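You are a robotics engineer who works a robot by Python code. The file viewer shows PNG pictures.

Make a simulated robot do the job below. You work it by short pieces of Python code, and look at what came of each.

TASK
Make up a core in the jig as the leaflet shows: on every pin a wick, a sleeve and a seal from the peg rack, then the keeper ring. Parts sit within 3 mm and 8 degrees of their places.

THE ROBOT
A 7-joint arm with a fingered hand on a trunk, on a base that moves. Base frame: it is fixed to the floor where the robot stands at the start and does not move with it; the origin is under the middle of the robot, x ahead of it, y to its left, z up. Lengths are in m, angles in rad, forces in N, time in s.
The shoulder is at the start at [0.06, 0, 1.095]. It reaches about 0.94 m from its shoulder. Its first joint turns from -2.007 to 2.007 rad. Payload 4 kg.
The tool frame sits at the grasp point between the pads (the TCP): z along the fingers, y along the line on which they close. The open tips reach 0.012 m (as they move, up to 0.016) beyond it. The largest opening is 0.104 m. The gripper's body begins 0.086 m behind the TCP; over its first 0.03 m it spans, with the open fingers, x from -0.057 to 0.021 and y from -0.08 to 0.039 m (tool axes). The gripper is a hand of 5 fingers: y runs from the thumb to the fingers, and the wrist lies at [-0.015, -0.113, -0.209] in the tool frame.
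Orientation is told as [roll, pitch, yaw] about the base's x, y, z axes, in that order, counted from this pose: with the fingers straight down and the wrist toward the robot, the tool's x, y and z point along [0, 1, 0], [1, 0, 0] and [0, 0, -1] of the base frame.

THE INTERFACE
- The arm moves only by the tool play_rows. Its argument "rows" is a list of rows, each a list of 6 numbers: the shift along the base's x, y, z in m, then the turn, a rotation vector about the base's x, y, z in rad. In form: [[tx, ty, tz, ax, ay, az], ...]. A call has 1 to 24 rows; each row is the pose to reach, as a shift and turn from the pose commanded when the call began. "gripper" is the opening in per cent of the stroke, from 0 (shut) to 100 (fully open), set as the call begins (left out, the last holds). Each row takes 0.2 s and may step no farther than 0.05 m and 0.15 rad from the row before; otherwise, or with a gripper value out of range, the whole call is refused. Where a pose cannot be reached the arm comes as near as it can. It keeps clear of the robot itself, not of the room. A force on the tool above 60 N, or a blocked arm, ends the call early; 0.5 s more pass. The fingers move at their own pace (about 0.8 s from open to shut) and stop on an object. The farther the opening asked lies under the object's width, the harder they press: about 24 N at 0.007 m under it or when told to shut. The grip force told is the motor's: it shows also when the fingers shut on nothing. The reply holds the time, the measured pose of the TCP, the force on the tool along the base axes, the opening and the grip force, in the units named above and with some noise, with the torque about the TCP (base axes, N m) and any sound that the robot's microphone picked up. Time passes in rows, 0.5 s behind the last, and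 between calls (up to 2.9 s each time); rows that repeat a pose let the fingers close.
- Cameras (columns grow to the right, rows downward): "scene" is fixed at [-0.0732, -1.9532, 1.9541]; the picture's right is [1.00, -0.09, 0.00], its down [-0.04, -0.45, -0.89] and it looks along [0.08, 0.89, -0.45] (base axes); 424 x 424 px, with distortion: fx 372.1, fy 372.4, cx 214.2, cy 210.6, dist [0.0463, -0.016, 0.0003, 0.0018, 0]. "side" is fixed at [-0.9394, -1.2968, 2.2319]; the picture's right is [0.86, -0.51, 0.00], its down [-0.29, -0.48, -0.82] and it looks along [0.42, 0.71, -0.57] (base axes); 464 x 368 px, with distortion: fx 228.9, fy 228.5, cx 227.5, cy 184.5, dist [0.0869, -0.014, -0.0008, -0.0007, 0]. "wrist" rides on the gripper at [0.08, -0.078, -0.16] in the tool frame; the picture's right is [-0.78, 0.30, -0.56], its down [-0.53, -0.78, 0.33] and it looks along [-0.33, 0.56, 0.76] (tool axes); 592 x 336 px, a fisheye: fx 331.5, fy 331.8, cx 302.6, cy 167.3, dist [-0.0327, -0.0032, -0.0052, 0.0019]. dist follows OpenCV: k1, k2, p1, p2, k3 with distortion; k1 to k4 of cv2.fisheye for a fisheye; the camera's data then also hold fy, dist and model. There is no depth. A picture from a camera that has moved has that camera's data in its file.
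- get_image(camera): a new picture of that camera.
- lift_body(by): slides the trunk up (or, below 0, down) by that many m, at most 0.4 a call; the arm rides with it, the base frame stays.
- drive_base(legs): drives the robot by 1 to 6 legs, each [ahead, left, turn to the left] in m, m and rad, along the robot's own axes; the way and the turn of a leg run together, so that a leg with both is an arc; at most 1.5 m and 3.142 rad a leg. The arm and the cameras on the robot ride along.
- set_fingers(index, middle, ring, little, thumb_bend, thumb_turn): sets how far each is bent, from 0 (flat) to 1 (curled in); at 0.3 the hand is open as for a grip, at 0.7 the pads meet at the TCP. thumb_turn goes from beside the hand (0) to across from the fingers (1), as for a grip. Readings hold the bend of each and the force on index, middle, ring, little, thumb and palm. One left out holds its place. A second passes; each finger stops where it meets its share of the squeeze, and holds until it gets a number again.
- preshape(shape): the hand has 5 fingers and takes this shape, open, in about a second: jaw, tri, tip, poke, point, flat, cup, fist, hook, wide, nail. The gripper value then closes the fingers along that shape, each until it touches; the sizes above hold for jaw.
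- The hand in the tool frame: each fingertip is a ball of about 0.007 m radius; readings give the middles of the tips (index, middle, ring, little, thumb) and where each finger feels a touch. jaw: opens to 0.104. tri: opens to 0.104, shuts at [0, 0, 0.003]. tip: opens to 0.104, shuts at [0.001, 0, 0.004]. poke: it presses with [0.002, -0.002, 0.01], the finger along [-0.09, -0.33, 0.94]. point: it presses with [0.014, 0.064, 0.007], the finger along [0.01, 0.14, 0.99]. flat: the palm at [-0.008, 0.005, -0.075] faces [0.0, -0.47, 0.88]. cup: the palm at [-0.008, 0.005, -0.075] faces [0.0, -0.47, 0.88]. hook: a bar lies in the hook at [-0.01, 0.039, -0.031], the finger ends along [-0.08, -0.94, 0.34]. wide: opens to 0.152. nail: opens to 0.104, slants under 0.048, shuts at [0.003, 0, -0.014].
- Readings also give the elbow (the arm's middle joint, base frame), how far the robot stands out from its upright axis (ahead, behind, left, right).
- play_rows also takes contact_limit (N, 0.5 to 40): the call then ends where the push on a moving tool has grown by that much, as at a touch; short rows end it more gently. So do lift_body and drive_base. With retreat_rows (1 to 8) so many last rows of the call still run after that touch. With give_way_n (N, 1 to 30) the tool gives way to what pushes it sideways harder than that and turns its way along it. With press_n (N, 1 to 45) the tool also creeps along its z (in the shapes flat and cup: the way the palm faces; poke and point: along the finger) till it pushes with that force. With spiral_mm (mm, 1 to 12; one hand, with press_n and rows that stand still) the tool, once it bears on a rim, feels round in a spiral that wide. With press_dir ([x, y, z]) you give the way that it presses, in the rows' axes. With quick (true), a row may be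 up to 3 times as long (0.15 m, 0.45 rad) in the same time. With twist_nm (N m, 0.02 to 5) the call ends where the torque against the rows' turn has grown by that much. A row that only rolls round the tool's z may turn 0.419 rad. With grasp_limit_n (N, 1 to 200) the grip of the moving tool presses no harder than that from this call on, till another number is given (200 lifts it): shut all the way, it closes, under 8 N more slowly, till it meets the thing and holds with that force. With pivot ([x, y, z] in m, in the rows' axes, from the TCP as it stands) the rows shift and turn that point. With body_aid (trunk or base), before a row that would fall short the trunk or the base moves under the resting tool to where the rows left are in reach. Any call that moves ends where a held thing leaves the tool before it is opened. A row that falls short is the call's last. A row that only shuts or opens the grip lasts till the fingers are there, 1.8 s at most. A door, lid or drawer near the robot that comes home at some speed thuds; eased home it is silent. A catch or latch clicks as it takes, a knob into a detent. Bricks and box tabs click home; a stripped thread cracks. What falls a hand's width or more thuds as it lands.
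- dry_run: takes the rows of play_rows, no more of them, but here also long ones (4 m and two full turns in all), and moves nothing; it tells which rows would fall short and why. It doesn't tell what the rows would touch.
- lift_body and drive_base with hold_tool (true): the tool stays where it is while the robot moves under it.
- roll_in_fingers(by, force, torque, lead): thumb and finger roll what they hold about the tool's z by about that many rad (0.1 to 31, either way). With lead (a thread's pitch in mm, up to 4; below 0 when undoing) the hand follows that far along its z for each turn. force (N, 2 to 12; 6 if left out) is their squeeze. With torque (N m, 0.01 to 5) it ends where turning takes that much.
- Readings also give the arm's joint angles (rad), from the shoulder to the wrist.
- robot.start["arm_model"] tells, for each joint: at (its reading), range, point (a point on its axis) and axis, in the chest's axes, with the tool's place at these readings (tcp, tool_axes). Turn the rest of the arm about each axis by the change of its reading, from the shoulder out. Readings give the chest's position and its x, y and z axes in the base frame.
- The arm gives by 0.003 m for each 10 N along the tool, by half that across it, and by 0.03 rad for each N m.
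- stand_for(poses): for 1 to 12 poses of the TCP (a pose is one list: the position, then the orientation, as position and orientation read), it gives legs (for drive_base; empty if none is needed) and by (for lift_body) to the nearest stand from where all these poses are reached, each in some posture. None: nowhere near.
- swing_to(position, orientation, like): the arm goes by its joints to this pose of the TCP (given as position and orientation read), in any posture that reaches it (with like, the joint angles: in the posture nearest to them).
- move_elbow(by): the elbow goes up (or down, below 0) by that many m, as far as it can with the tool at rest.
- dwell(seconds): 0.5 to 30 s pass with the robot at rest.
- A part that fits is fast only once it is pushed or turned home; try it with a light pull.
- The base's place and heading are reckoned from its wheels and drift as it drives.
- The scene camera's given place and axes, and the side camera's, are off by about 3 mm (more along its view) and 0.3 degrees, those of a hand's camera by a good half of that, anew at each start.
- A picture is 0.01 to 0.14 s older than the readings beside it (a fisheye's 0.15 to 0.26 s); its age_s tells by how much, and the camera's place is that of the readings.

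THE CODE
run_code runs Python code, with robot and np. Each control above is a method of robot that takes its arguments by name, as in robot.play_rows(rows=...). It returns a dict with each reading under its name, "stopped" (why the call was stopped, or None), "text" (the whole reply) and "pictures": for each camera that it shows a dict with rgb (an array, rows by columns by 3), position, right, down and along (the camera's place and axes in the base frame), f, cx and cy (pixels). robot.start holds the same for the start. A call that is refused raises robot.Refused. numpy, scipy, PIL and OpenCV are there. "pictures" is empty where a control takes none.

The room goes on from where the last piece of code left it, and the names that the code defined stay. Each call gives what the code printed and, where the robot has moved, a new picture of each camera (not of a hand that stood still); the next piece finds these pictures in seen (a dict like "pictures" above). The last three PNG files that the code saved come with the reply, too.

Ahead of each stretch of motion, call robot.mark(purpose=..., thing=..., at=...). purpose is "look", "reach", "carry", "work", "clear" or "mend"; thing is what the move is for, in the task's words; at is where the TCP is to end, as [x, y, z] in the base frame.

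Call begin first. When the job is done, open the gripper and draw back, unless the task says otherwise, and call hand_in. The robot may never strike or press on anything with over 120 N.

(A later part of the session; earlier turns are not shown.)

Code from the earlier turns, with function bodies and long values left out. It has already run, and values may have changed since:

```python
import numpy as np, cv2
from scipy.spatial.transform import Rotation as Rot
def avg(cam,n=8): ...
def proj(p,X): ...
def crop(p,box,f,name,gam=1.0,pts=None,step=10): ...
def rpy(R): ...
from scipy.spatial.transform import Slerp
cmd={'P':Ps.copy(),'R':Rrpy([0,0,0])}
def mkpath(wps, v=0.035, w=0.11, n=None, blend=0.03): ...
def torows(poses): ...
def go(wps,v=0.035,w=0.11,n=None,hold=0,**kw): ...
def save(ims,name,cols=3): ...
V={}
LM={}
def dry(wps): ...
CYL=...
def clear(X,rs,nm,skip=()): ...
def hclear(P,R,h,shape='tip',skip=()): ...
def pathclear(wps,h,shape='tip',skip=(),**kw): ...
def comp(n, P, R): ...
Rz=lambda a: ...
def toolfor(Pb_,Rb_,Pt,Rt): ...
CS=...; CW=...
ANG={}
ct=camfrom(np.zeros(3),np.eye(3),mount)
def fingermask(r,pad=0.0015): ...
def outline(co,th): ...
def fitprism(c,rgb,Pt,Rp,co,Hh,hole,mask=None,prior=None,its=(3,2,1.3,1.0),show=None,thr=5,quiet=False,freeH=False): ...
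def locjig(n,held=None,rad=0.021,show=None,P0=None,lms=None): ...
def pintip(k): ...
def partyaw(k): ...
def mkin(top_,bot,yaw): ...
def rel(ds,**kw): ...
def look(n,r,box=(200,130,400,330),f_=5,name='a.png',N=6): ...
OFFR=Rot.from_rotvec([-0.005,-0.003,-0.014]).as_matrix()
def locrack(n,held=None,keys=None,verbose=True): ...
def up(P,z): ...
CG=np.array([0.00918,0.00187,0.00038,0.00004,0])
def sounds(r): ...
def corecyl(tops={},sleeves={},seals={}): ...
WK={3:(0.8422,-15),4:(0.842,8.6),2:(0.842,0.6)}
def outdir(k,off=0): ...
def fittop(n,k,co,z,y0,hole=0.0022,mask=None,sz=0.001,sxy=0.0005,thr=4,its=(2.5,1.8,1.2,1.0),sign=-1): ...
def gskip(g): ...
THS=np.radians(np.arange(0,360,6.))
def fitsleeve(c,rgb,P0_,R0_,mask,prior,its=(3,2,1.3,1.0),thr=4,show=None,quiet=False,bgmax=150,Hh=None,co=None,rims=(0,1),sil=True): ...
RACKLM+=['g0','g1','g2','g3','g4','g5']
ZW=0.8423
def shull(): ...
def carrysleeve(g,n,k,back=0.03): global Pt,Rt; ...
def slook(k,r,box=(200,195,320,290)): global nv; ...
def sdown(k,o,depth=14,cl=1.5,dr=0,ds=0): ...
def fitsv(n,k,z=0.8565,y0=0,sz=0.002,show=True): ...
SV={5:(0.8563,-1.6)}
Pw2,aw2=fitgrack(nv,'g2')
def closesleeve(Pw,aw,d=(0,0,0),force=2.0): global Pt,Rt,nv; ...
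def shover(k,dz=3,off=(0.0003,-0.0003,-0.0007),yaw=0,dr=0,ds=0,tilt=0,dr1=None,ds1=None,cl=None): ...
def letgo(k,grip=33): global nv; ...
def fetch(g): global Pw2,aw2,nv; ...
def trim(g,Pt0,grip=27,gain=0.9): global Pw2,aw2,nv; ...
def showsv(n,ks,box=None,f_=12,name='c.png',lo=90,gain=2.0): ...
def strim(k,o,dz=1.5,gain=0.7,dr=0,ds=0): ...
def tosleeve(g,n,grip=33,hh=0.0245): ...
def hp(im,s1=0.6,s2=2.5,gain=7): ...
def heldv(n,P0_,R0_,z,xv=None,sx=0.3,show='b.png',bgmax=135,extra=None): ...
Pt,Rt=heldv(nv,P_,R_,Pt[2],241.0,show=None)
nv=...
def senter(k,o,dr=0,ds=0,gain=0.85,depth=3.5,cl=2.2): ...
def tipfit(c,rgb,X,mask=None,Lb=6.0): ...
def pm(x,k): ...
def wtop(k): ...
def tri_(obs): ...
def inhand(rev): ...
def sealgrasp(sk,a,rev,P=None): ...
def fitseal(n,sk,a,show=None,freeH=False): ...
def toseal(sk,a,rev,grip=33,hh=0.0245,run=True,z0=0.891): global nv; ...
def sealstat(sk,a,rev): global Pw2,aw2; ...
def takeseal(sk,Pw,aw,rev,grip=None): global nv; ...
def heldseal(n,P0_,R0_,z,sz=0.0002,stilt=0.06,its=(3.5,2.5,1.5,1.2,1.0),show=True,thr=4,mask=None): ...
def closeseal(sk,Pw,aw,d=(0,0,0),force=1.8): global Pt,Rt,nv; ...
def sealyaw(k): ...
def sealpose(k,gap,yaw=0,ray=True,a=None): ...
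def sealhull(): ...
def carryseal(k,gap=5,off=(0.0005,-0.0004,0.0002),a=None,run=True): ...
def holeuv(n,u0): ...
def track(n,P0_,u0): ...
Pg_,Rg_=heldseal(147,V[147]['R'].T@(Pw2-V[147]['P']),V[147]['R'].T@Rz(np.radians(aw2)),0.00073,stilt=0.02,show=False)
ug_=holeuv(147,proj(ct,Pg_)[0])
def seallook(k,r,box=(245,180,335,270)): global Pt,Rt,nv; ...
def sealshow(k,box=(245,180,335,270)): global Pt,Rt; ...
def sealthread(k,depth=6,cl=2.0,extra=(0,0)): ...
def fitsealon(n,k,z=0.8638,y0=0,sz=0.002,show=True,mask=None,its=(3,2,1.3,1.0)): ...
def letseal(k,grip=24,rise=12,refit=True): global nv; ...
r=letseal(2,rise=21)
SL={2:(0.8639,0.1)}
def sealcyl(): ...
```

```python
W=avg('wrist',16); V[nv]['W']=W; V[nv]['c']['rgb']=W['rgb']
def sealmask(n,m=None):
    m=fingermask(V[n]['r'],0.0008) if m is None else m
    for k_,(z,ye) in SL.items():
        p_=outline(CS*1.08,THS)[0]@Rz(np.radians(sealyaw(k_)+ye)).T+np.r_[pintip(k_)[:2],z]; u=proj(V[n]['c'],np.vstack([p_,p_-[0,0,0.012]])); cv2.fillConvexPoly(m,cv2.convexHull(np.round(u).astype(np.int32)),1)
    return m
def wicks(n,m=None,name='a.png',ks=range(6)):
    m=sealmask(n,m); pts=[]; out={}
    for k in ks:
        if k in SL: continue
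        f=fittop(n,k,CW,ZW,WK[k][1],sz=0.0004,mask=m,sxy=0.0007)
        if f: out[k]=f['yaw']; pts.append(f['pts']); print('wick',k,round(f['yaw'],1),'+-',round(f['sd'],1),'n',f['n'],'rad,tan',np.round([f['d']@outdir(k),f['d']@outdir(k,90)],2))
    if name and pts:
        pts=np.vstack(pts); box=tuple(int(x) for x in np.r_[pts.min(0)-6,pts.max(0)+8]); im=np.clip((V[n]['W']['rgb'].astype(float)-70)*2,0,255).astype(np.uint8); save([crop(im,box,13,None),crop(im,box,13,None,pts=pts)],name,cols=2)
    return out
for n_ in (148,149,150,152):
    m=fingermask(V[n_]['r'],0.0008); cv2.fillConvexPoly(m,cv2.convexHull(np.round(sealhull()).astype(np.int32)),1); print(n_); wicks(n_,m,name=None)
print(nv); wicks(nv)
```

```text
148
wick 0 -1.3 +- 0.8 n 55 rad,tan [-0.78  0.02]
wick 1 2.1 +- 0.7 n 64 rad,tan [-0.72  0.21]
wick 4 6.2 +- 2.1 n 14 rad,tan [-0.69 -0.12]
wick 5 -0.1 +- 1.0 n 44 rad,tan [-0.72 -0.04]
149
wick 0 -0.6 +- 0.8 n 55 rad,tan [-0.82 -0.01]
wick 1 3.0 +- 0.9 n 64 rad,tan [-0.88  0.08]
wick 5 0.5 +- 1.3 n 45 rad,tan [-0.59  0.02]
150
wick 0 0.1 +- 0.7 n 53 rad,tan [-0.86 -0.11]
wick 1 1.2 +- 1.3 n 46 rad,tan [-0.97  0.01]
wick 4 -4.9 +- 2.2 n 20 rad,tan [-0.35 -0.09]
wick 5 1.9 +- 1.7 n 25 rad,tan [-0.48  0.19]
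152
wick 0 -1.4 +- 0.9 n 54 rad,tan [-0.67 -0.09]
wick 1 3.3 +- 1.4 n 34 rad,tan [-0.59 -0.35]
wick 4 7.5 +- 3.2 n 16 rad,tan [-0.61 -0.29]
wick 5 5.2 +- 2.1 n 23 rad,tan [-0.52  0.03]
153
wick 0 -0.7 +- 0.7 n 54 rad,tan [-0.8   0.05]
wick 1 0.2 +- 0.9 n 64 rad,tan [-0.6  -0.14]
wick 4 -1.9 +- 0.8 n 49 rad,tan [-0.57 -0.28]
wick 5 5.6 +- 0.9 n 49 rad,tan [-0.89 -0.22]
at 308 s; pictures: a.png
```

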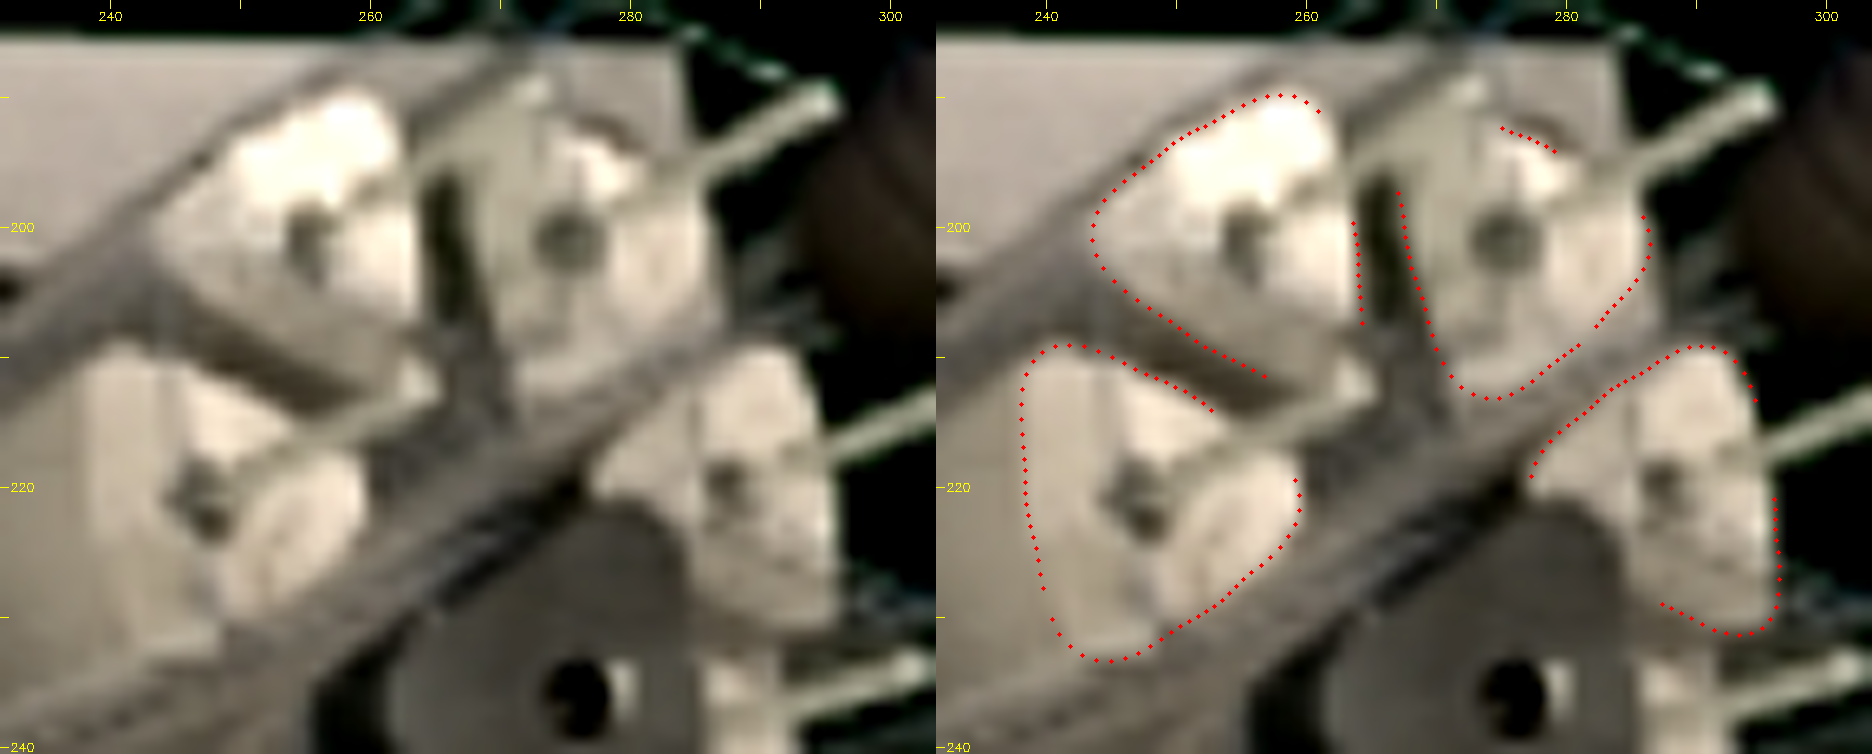

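```python
def sleeves(n,ks,m=None,name='a.png',bgmax=150):
    c=V[n]['c']; m=sealmask(n,m); pts=[]
    for j in range(6):
        u=proj(c,[np.r_[pintip(j)[:2],ZW],pintip(j)+[0,0,0.001]]); cv2.line(m,tuple((u[0]*16).astype(int)),tuple((u[1]*16).astype(int)),1,4,8,4)
    for k in ks:
        pt=wtop(k)+0.0002*outdir(k); pr=lambda P_,R_:[R_[0,2]/0.002,R_[1,2]/0.002,(P_[2]-0.8563)/0.0003,(P_[0]-pt[0])/0.0004,(P_[1]-pt[1])/0.0004]
        try:
            P_,R_=fitsleeve(c,c['rgb'],np.r_[pt[:2],0.8563],Rz(np.radians(partyaw(k))),m,pr,rims=(0,),sil=False,its=(2.5,1.8,1.2),bgmax=bgmax)
            ye=(np.degrees(np.arctan2(R_[1,0],R_[0,0]))-partyaw(k)+60)%120-60; print('sleeve',k,'z',round(P_[2],4),'rad,tan',np.round([(P_-pt)@outdir(k)*1e3,(P_-pt)@outdir(k,90)*1e3],2),'yaw',round(ye,1)); pts.append(proj(c,outline(CG,THS[::2])[0]@R_.T+P_))
        except Exception as e: print(k,e)
    pts=np.vstack(pts); box=tuple(int(x) for x in np.r_[pts.min(0)-6,pts.max(0)+8]); save([crop(hp(c['rgb'],gain=5),box,11,None),crop(c['rgb'],box,11,None,pts=pts)],name,cols=2)
sleeves(nv,[0,1,3,4,5])
```

```text
sleeve n [13  0  0] med 0.17 bias 0.0 sd [ 0.32  0.41  0.3   2.    2.   71.43]
sleeve 0 z 0.8563 rad,tan [-1.03 -0.04] yaw 0.4
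sleeve n [14  0  0] med 0.16 bias 0.0 sd [ 0.21  0.31  0.36  2.    2.   37.86]
sleeve 1 z 0.8561 rad,tan [0.93 0.14] yaw -4.8
sleeve n [26  0  0] med 0.1 bias 0.0 sd [ 0.12  0.28  0.37  2.    2.   17.88]
sleeve 3 z 0.8565 rad,tan [-0.41  0.81] yaw 5.7
sleeve n [25  0  0] med 0.16 bias 0.0 sd [ 0.15  0.23  0.27  2.    2.   33.58]
sleeve 4 z 0.8563 rad,tan [ 0.01 -0.22] yaw -4.8
sleeve n [16  0  0] med 0.07 bias 0.0 sd [ 0.15  0.22  0.29  2.    2.   21.95]
sleeve 5 z 0.8562 rad,tan [-0.34 -0.06] yaw 3.6
at 308 s; pictures: a.png
```

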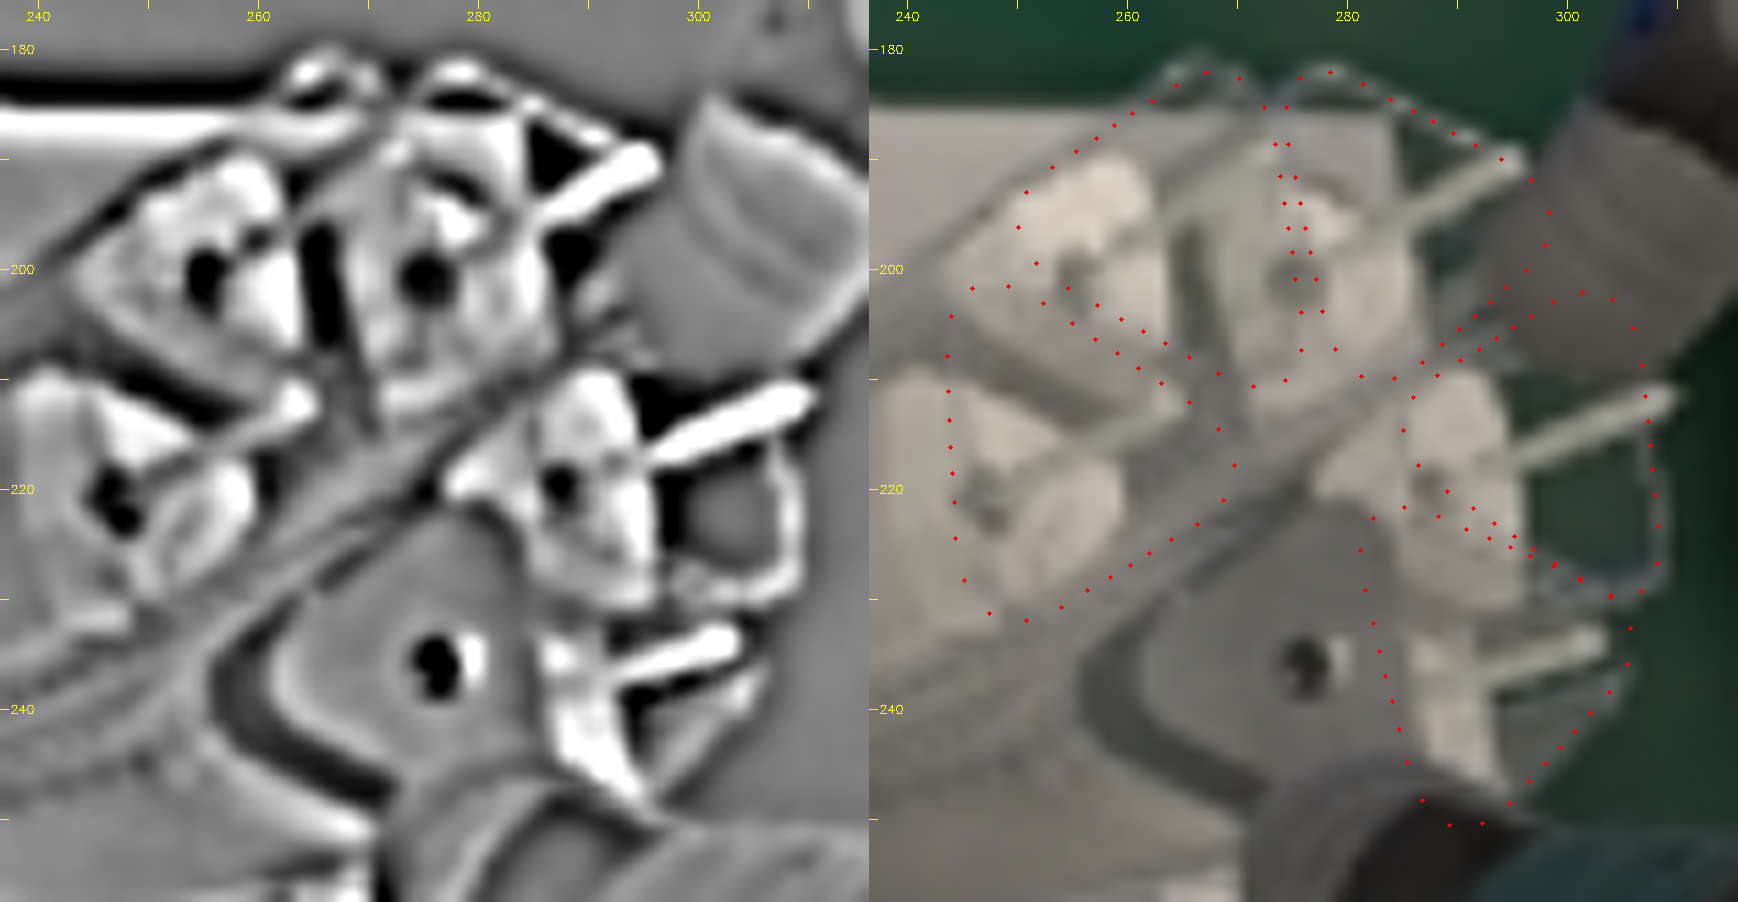

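```python
WK[4]=(0.8423,-1.9); WK[5]=(0.8423,5.5); WK[1]=(0.8423,1.5)
for sk,a,rev in (('s5',-112,False),('s5',128,True),('s3',54.5+180,True),('s0',-19+180,True),('s1',23,False)):
    Pg,Rg=sealgrasp(sk,a,rev); print(sk,a,round(np.degrees(rpy(Rg)[2])),hclear(Pg,Rg,0.0245,'tip',[sk,'table'])[:3])
def toseal(sk,a,rev,grip=33,hh=0.0245,run=True,z0=0.889):
    global nv
    Pg,Rg=sealgrasp(sk,a,rev); Pg=Pg+[0.0002,-0.0008,0.0008]; Rg=OFFR@Rg
    Rm=Slerp([0,1],Rot.from_matrix([cmd['R'],Rg])); dv=Pg-cmd['P']; dv[2]=0; P0=cmd['P']
    wps=([(up(P0,z0-P0[2]),cmd['R'])] if P0[2]<z0-0.004 else [])+[(np.r_[(P0+0.4*dv)[:2],0.895],Rm(0.4).as_matrix()),(np.r_[(P0+0.85*dv)[:2],0.865],Rm(0.85).as_matrix()),(up(Pg,0.032),Rg),(up(Pg,0.015),Rg)]
    cl=pathclear(wps+[(Pg,Rg)],hh,'tip',skip=[sk]); print(cl,pathclear(wps[:2],hh,'tip'),hclear(Pg,Rg,hh,'tip',[sk])[:3])
    if run and cl[0]>1.0 and dry(wps):
        robot.mark(purpose='reach',thing='seal',at=[float(x) for x in Pg])
        r=go(wps,v=0.022,w=0.125,hold=2,gripper=grip,quiet=True); print(r['stopped'],r['shape'],r['opening'],sounds(r),r['joint angles'],r['elbow']); nv+=1; look(nv,r,box=(220,150,380,290),f_=7); locrack(nv); return r
r=toseal('s2',ANG['s2']+120,False)
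Pw,aw=fitseal(nv,'s2',ANG['s2']+120)
```

```text
s5 -112 -112 [(2.5, 'post1', 'curl'), (13.0, 'post1b', 'curl'), (16.8, 'u5', 'f1')]
s5 128 -52 [(8.2, 'post1', 'palm'), (13.4, 'u5', 't1'), (24.4, 'u4', 't1')]
s3 234.5 55 [(-0.4, 'u3', 't1'), (28.2, 'u2', 'f1'), (28.6, 'post1', 'wrist')]
s0 161 -19 [(23.9, 'u0', 't1'), (27.0, 's1', 'curl'), (40.9, 's2', 'curl')]
s1 23 23 [(11.4, 'u1', 't1'), (26.6, 's2', 't1'), (29.0, 's0', 'f1')]
(1.5, 's1', 'f1', 52, 53) (10.2, 'pin5', 'f1', 0, 41) [(1.5, 's1', 'f1'), (4.2, 'u2', 't1'), (11.4, 'table', 'f1')]
every row is in reach
None tip 0.0296 [] [-0.129, 1.293, -0.869, 1.161, -1.658, -1.518, 0.803] [0.3931, 0.0409, 1.1873]
loc 154 [-0.   0.1 -0.6  2.4  4.1 -1.3] {'s0': [0.1, 0.1], 's1': [0.0, -0.0], 's2': [0.1, 0.1], 'rFL': [-0.1, -0.1], 'g2': [-0.2, -0.0]} sd [0.18 0.18 0.31 2.45 2.72 1.53]
bad [] est-cmd [-0.5 -1.2 -0.8] [ 7. 11. 18.]
n [23 36 22  7 15] med px 0.14 bias [-0.16 -0.32] H 9.5 sd [0.07 0.05 0.1  1.98 2.03 8.03]
s2 d [-0.09  0.02  0.08] ang 80.4 was 81.0
at 312 s; pictures: scene, wrist, side, a.png, b.png
```

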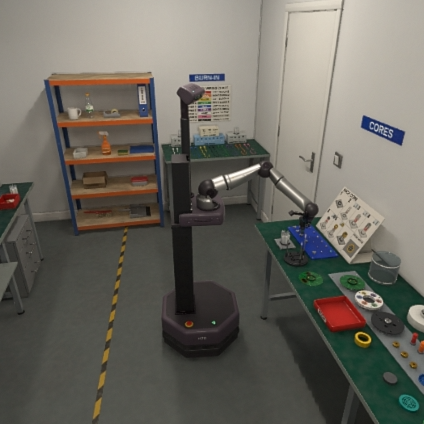

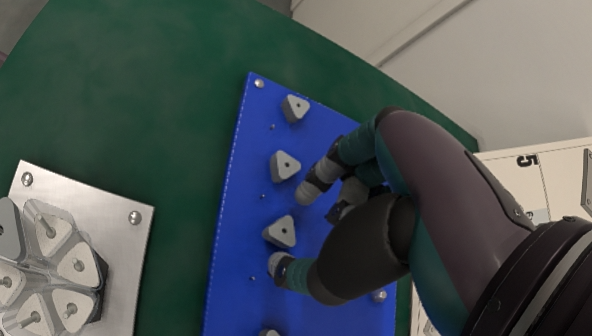

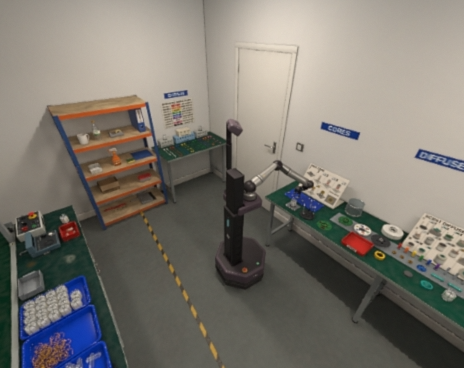

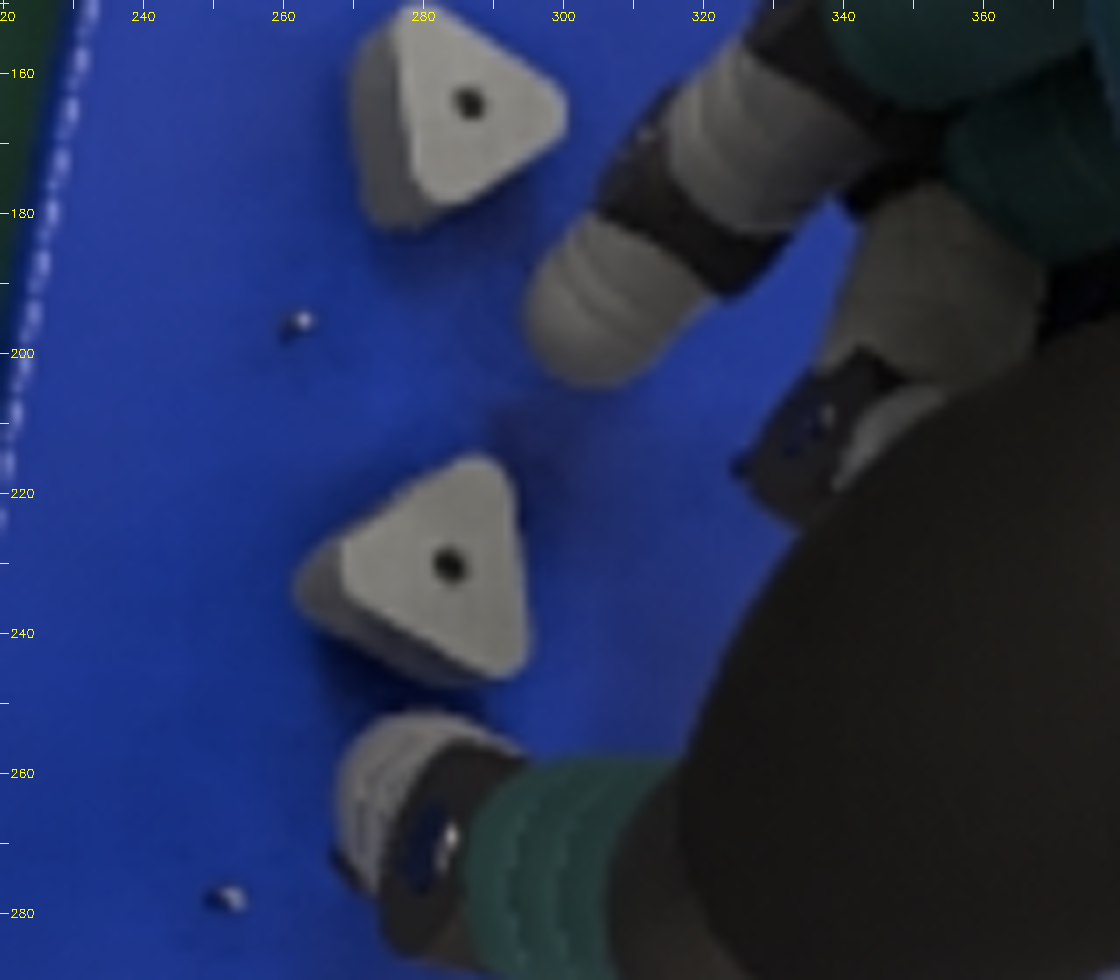

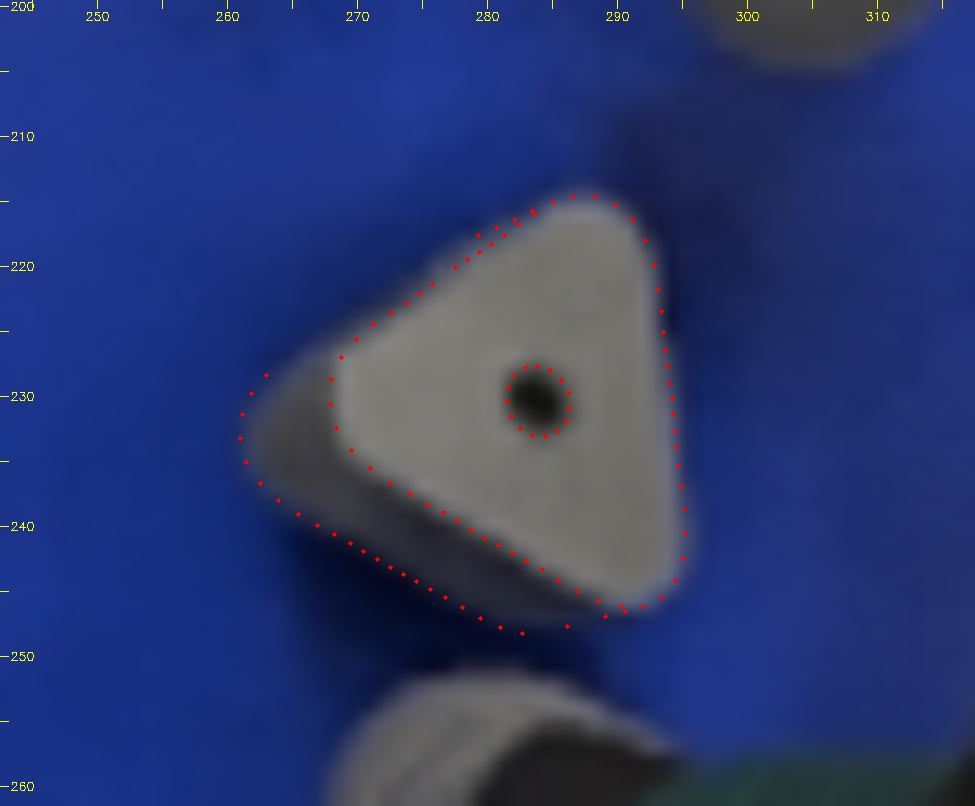

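```python
def inhand(rev): return mkin([0.0001,0.0008 if rev else -0.0020,0.0012],[0.0001,0.0008 if rev else -0.0020,0.0112],180 if rev else 0)
Pt0=takeseal('s2',Pw,aw,False,grip=27)
```

```text
None
loc 155 [-0.6  0.4 -0.8  3.9  4.6  0. ] {'s0': [0.0, -0.2], 's1': [0.2, -0.1], 's2': [-0.0, 0.3], 'rFL': [0.0, 0.1], 'g2': [-0.3, -0.1]} sd [0.17 0.18 0.3  2.61 2.79 1.56]
bad [] est-cmd [-0.7 -1.7  0.1] [ 9. 12. 16.]
n [24 30 27  6 15] med px 0.16 bias [-0.06 -0.32] H 9.5 sd [0.07 0.05 0.1  1.95 2.14 8.15]
s2 d [-0.04  0.03  0.1 ] ang 82.1 was 80.4
in tool [-0.11 -0.71  2.19] yaw 1.9 [0.0, 0.0209, 0.0043] [0.0004, -0.0232, 0.0027] [0.0, 0.0, 0.1, 0.0, 0.0, 0.0]
at 314 s; pictures: scene, wrist, side, b.png
```

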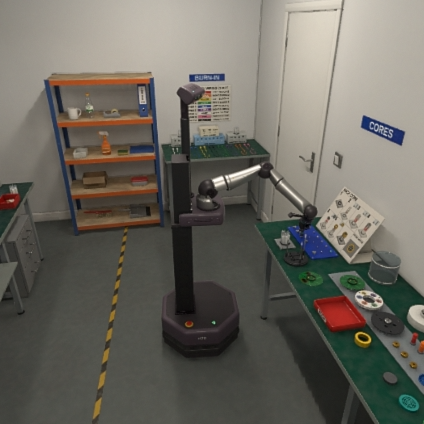

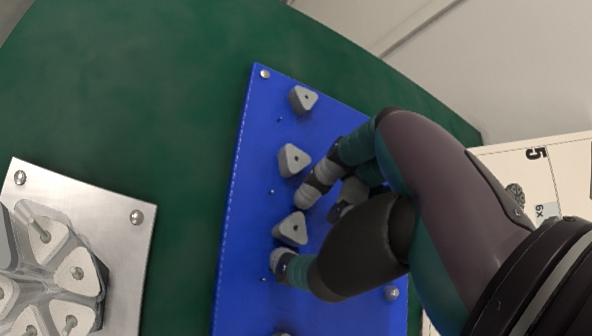

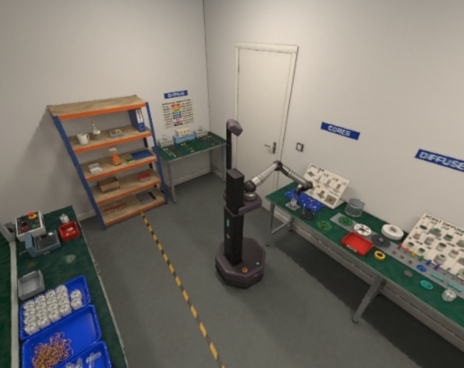

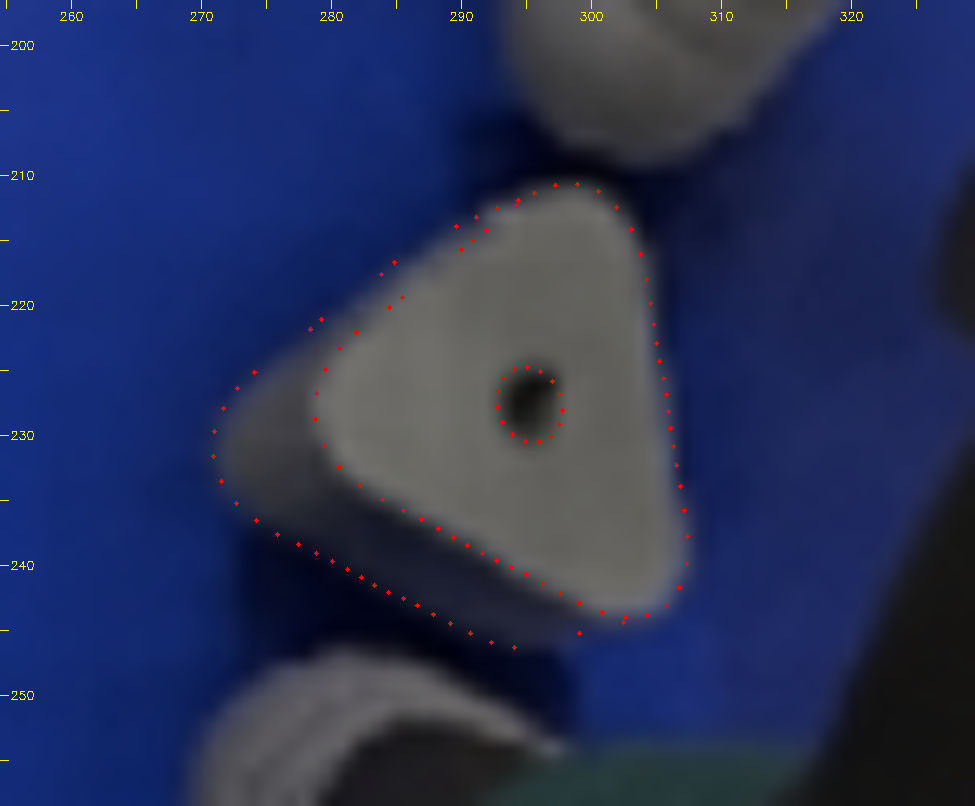

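```python
def closeseal(sk,Pw,aw,d=(0,0,0),force=1.8,pre=True):
    global nv,Pt,Rt,Pg_,Rg_,ug_
    if pre and np.linalg.norm(d)>0.7: r=rel([d],quiet=True); d=(0,0,0)
    r=rel([d]*2,gripper=0,grasp_limit_n=force,quiet=True); print(r['stopped'],r['opening'],r['finger forces'],r['fingertips'][0],r['fingertips'][4],r.get('mean force'),sounds(r))
    if sk in RACKLM: RACKLM.remove(sk)
    CYL.pop(sk,None)
    nv+=1; look(nv,r,name=None,N=10); locrack(nv); Pt0=V[nv]['R'].T@(Pw-V[nv]['P']); Rt0_=V[nv]['R'].T@Rz(np.radians(aw)); print('before',np.round(Pt0*1e3,2),'upright tilt',np.round(np.degrees(Rt0_[:2,2]),1))
    Pt,Rt=heldseal(nv,Pt0,Rt0_,Pt0[2],stilt=0.025); Pg_,Rg_=Pt.copy(),Rt.copy(); ug_=holeuv(nv,proj(ct,Pg_)[0]); print('hole-fit',np.round(ug_-proj(ct,Pg_)[0],2)); return r
r=closeseal('s2',Pw2,aw2,d=V[nv]['R']@[0,1.0,0.9])
```

```text
None 0.0142 [2.3, 0.1, 0.0, 0.0, 2.4, 0.0] [0.0001, 0.015, 0.0042] [0.0004, -0.0158, 0.0024] [0.12, -0.03, 0.41] []
loc 156 [-0.3  0.3 -1.8  2.2  2.2 -3.2] {'s0': [0.2, -0.1], 's1': [-0.1, 0.0], 'rFL': [0.0, 0.1], 'g2': [-0.2, -0.0]} sd [0.19 0.22 0.3  2.59 2.6  1.9 ]
bad [] est-cmd [-0.2 -1.5 -0.2] [ 8.  9. 14.]
before [ 0.33 -1.99  0.94] upright tilt [-0.1  0.1]
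n [22 22 14  0 15] med px 0.11 bias [-0.12 -0.1 ] H 9.5 sd [ 0.11  0.12  0.21 12.99 10.36 11.97]
held top [ 0.5  -0.63  1.  ] bottom [ 0.31 -0.76 13.29] tilt [0.9 0.6] yaw 5.1
hole-fit [-0.17 -0.25]
at 316 s; pictures: scene, wrist, side, b.png
```

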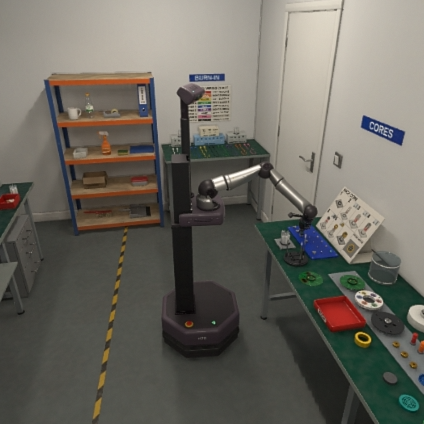

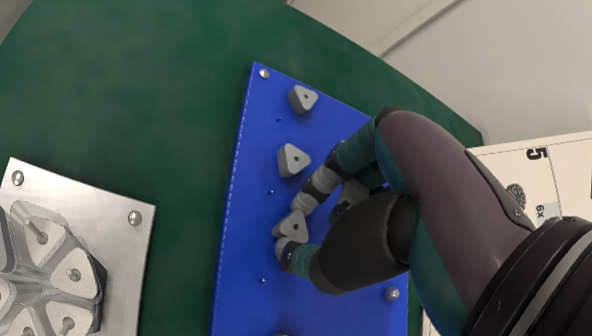

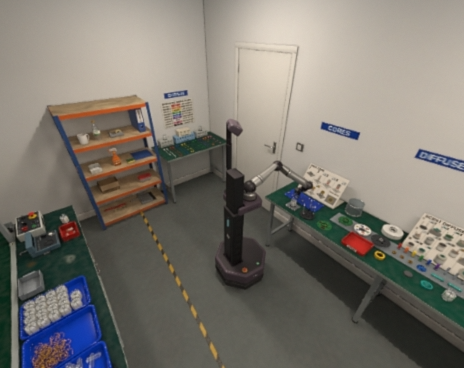

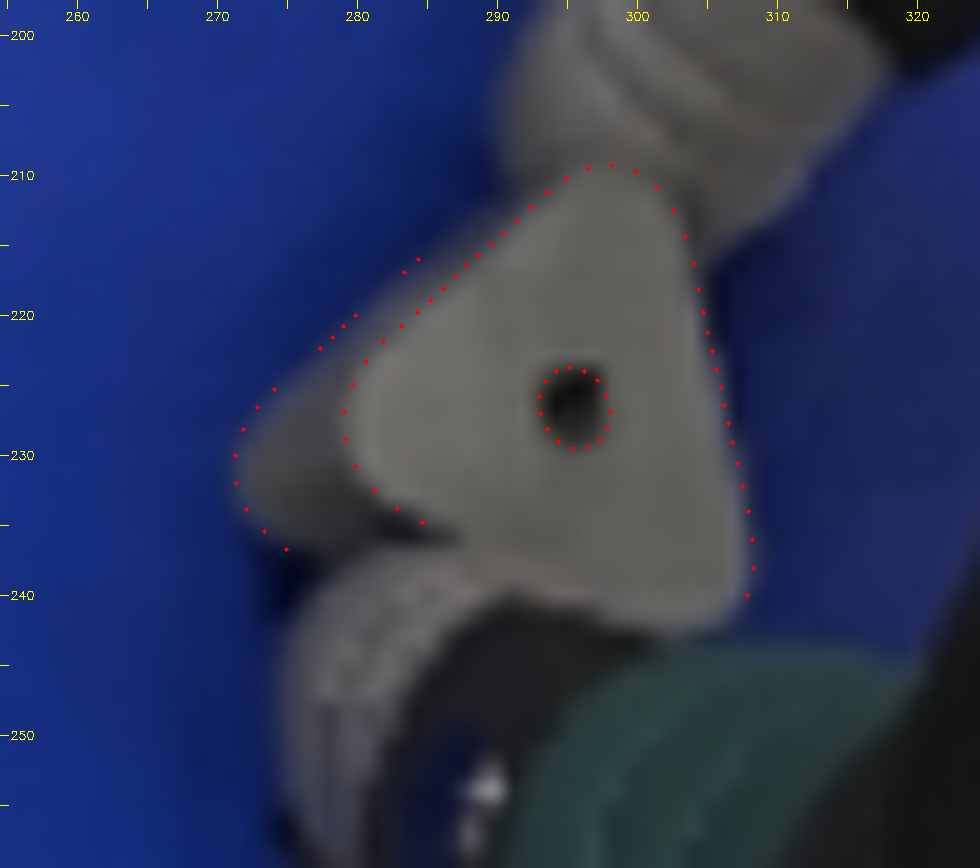

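```python
def carryseal2(k,back=0.04,gap=13,off=(0.0005,-0.0004,0.0002),run=True):
    global nv
    P1,Rp=sealpose(k,gap,ray=False); P1=P1+off; Rp=OFFR@Rp
    Pc,Rc=cmd['P'].copy(),cmd['R'].copy(); sl=Slerp([0,1],Rot.from_matrix([Rc,Rp])); u=(P1-Pc)*[1,1,0]; u/=np.linalg.norm(u); P1=P1-back*u; dv=P1-Pc
    wps=[(up(Pc,0.018),Rc),(np.r_[(Pc+0.18*dv)[:2],Pc[2]+0.6*dv[2]],sl(0.25).as_matrix()),(np.r_[(Pc+0.6*dv)[:2],Pc[2]+0.97*dv[2]],sl(0.8).as_matrix()),(P1,Rp)]
    cl=pathclear(wps,0.0155,'tip'); cs=min(clear(np.array([P+R@(Pt-0.004*Rt[:,2])]),np.array([0.0115]),['seal'],skip=('table','jig'))[0] for P,R in mkpath(wps,v=0.005)[3:]); print(cl,cs)
    if run and cl[0]>2 and cs[0]>2 and dry(wps):
        robot.mark(purpose='carry',thing='seal',at=[float(x) for x in sealpose(k,-7,ray=False)[0]])
        r=go(wps,v=0.024,w=0.12,hold=2,quiet=True); print(r['stopped'],r['opening'],r['finger forces'],sounds(r))
        nv+=1; look(nv,r,name=None,N=12); locjig(nv,held=sealhull(),rad=0.029); return r
def heldmask(n):
    m=fingermask(V[n]['r'],0.0008); cv2.fillConvexPoly(m,cv2.convexHull(np.round(sealhull()).astype(np.int32)),1); return m
r=carryseal2(4)
P_,R_=heldseal(nv,Pg_,Rg_,Pg_[2],stilt=0.03,its=(2,1.5,1.2,1.0)); print(holeuv(nv,ug_)-ug_)
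wicks(nv,heldmask(nv))
```

```text
(6.5, 's1', 'f1', 0, 29) (16.8, 'pin0', 'seal')
every row is in reach
None 0.0148 [2.1, 0.0, 0.0, 0.1, 2.6, 0.0] []
locjig 157 n [ 9  6 21 21  0  0  0  0  0  0] lm 2 med 0.12 d [ 0.9  1.2 -0.6  2.  -0.3 -2.2] est-cmd [ 2.5  0.6 -0.2] [9. 9. 9.]
n [21 15  8  1 15] med px 0.13 bias [-0.14 -0.19] H 9.5 sd [ 0.12  0.12  0.2  16.4  16.35 16.92]
held top [ 0.81 -0.5   1.02] bottom [ 0.69 -0.63 13.32] tilt [0.6 0.6] yaw 4.1
[-0.1516 -0.2643]
wick 0 -0.9 +- 0.7 n 63 rad,tan [-0.73  0.2 ]
wick 1 2.1 +- 0.8 n 34 rad,tan [-0.6  -0.08]
wick 3 3.9 +- 0.7 n 65 rad,tan [-0.62 -0.47]
wick 4 -0.3 +- 0.6 n 65 rad,tan [-1.05 -0.22]
wick 5 4.4 +- 0.6 n 57 rad,tan [-0.99 -0.02]
at 318 s; pictures: scene, wrist, side, b.png
```

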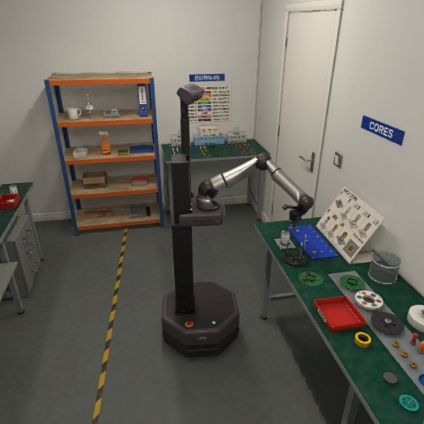

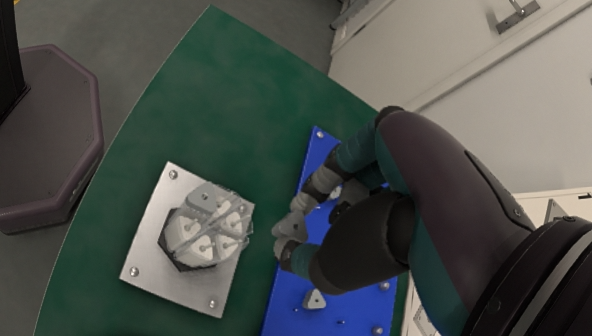

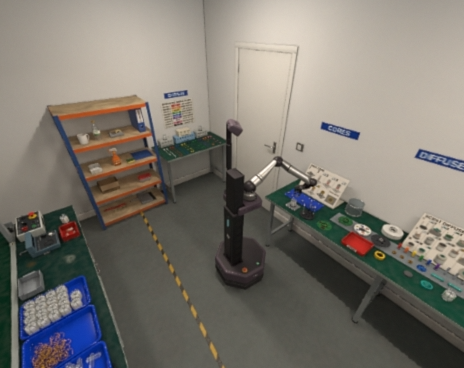

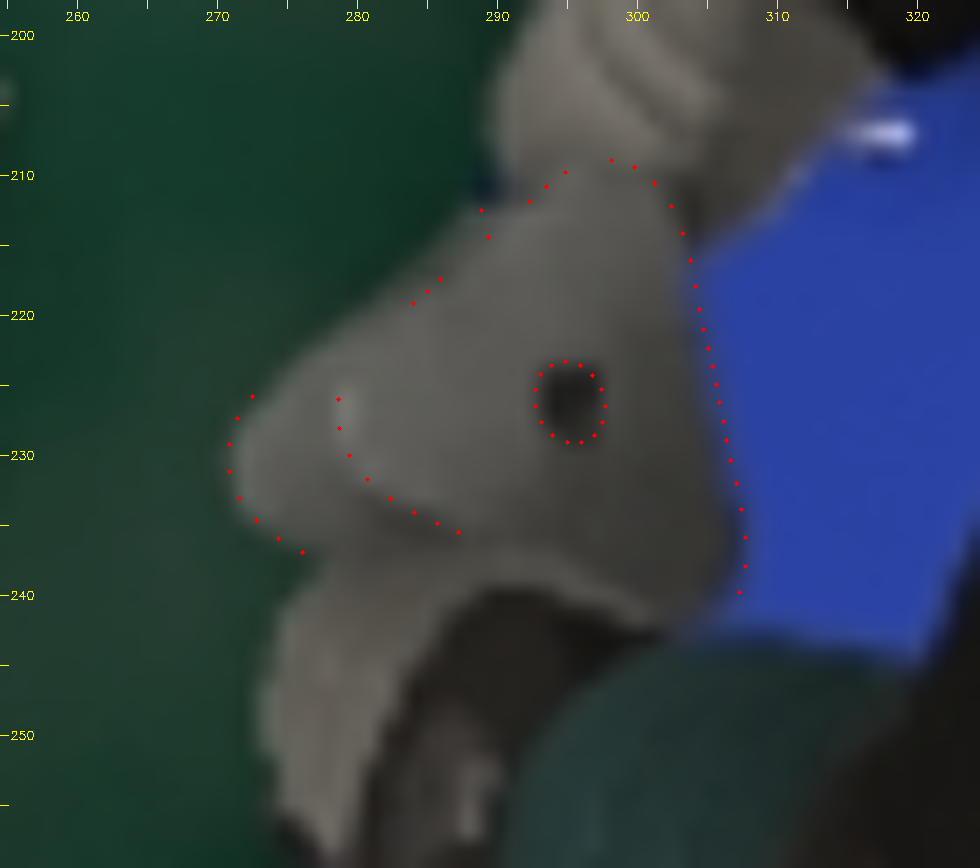

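```python
WK[3]=(0.8423,3.9); WK[5]=(0.8423,4.6); WK[4]=(0.8423,-0.8)
def setref(P_,R_):
    global Pt,Rt,Pg_,Rg_,ug_
    Pt,Rt=P_.copy(),R_.copy(); Pg_,Rg_=Pt.copy(),Rt.copy(); ug_=holeuv(nv,proj(ct,Pg_)[0])
def sealhover(k,gap=4.5,off=(0.0005,-0.0003,0.0),yaw=0):
    Pp,Rp=sealpose(k,gap,yaw); Rc=comp(nv,Pp,Rp)[1]; Pp=Pp+off; P1=sealpose(k,gap+6,yaw)[0]+off
    wps=[(P1+0.2*(cmd['P']-P1)*[1,1,0]+[0,0,0.002],Rc),(P1,Rc),(Pp,Rc)]; print(pathclear(wps,0.0155,'tip'))
    r=go(wps,v=0.010,hold=2,quiet=True); print(r['stopped'],r['finger forces'],sounds(r)); return r,seallook(k,r)
setref(P_,R_)
r,e=sealhover(4,yaw=-1)
```

```text
(11.6, 'pin4', 'f1', 9, 10)
None [2.1, 0.1, 0.1, 0.0, 2.5, 0.1] []
locjig 158 n [ 4  9 21 21  0  0  0  0  0  0] lm 1 med 0.07 d [ 0.6 -1.  -1.7  1.2  6.1  0. ] est-cmd [-1.1 -0.7  0.1] [ 9. 15. 15.]
hole moved px [ 0.26 -0.16]
bottom-tip [-2.56 -2.93  4.6 ] tilt [ 0.006 -0.   ] yaw err -0.7
gap 4.6 miss along the ray [-0.6  -0.75]
at 320 s; pictures: scene, wrist, side, a.png
```

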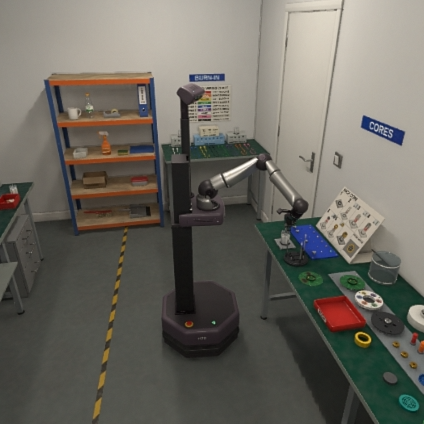

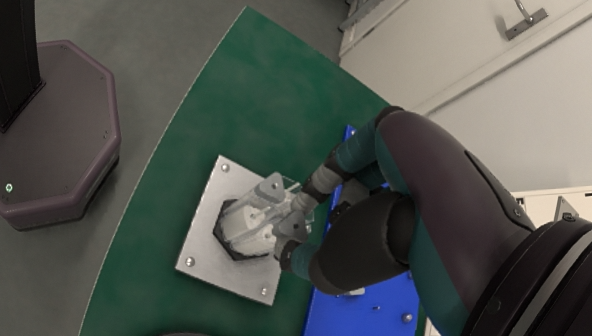

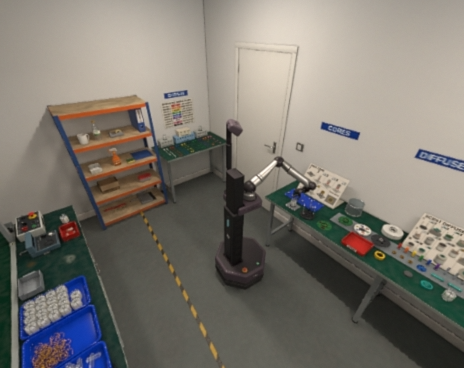

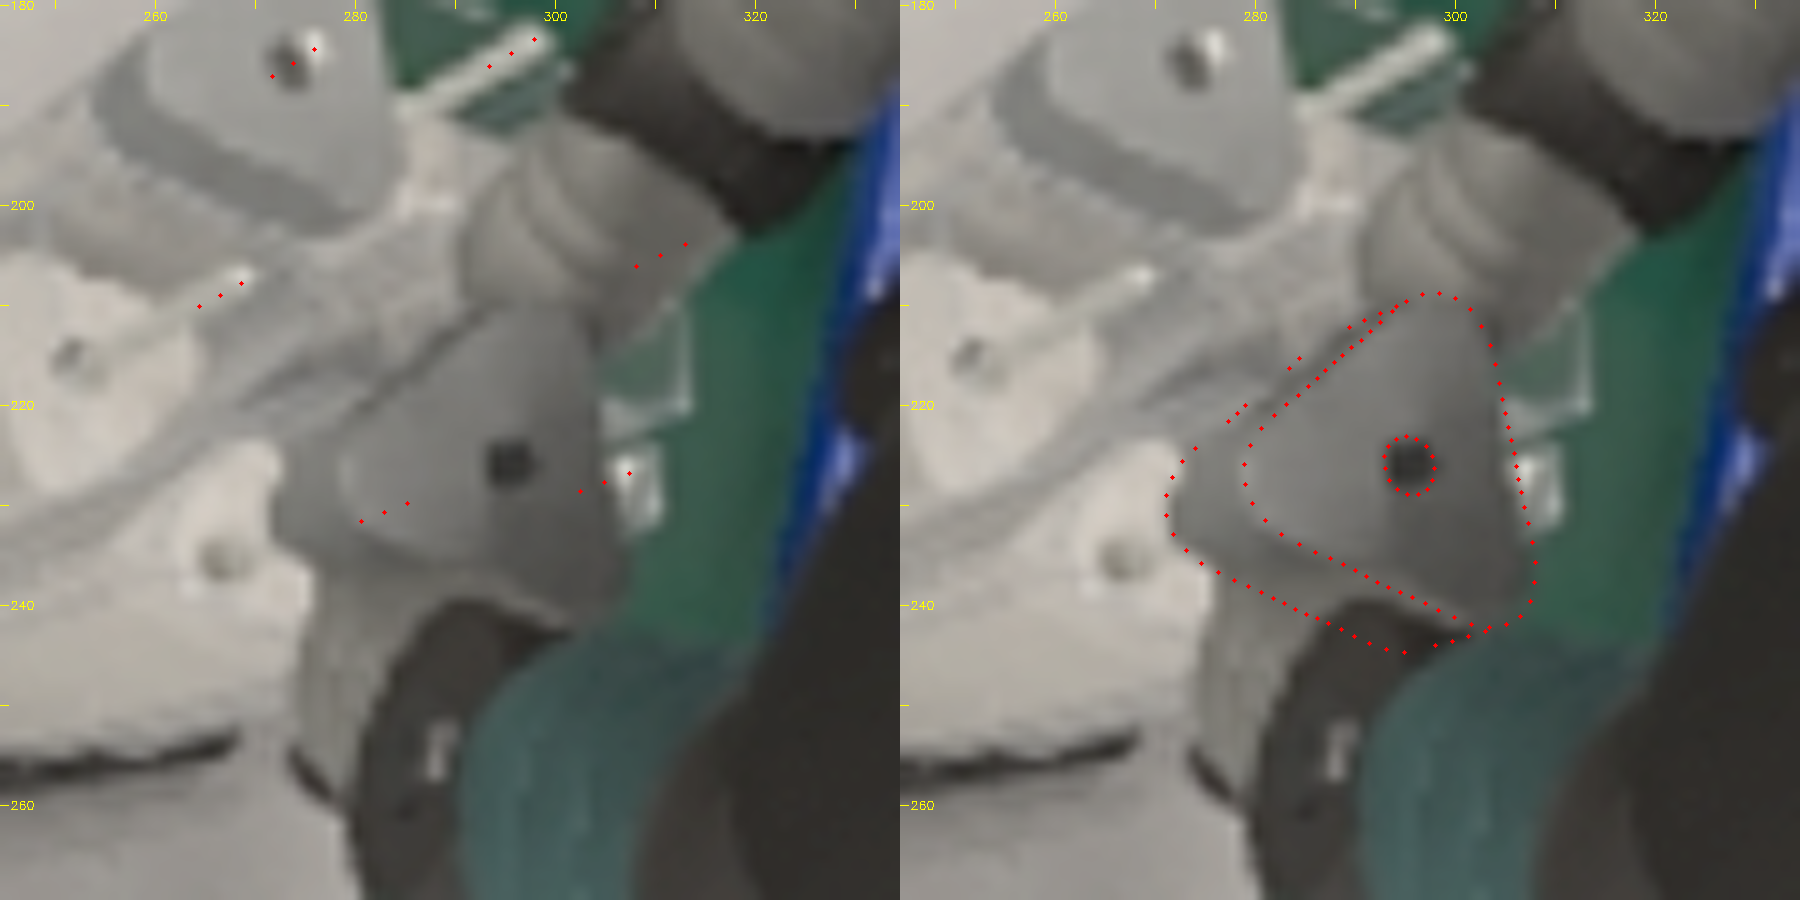

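```python
r,e=sealthread(4,depth=6.5,extra=(-0.1,0.1))
```

```text
gap 4.6 miss along the ray [-0.6  -0.75]
None [-0.2, 0.3, 0.0] [-0.11, 0.6, 0.81] [2.4, 0.0, 0.0, 0.0, 2.5, 0.0] []
locjig 159 n [ 4  9 21 21  0  0  0  0  0  0] lm 0 med 0.11 d [-0.   0.  -0.2  1.2  0.8  0. ] est-cmd [-0.2 -1.2  0. ] [ 9. 10. 15.]
hole moved px [ 0.5  -0.81]
bottom-tip [ 0.87  0.06 -6.55] tilt [ 0.001 -0.   ] yaw err -0.7
gap -6.55 miss along the ray [-1.97 -3.07]
at 322 s; pictures: scene, wrist, side, a.png
```

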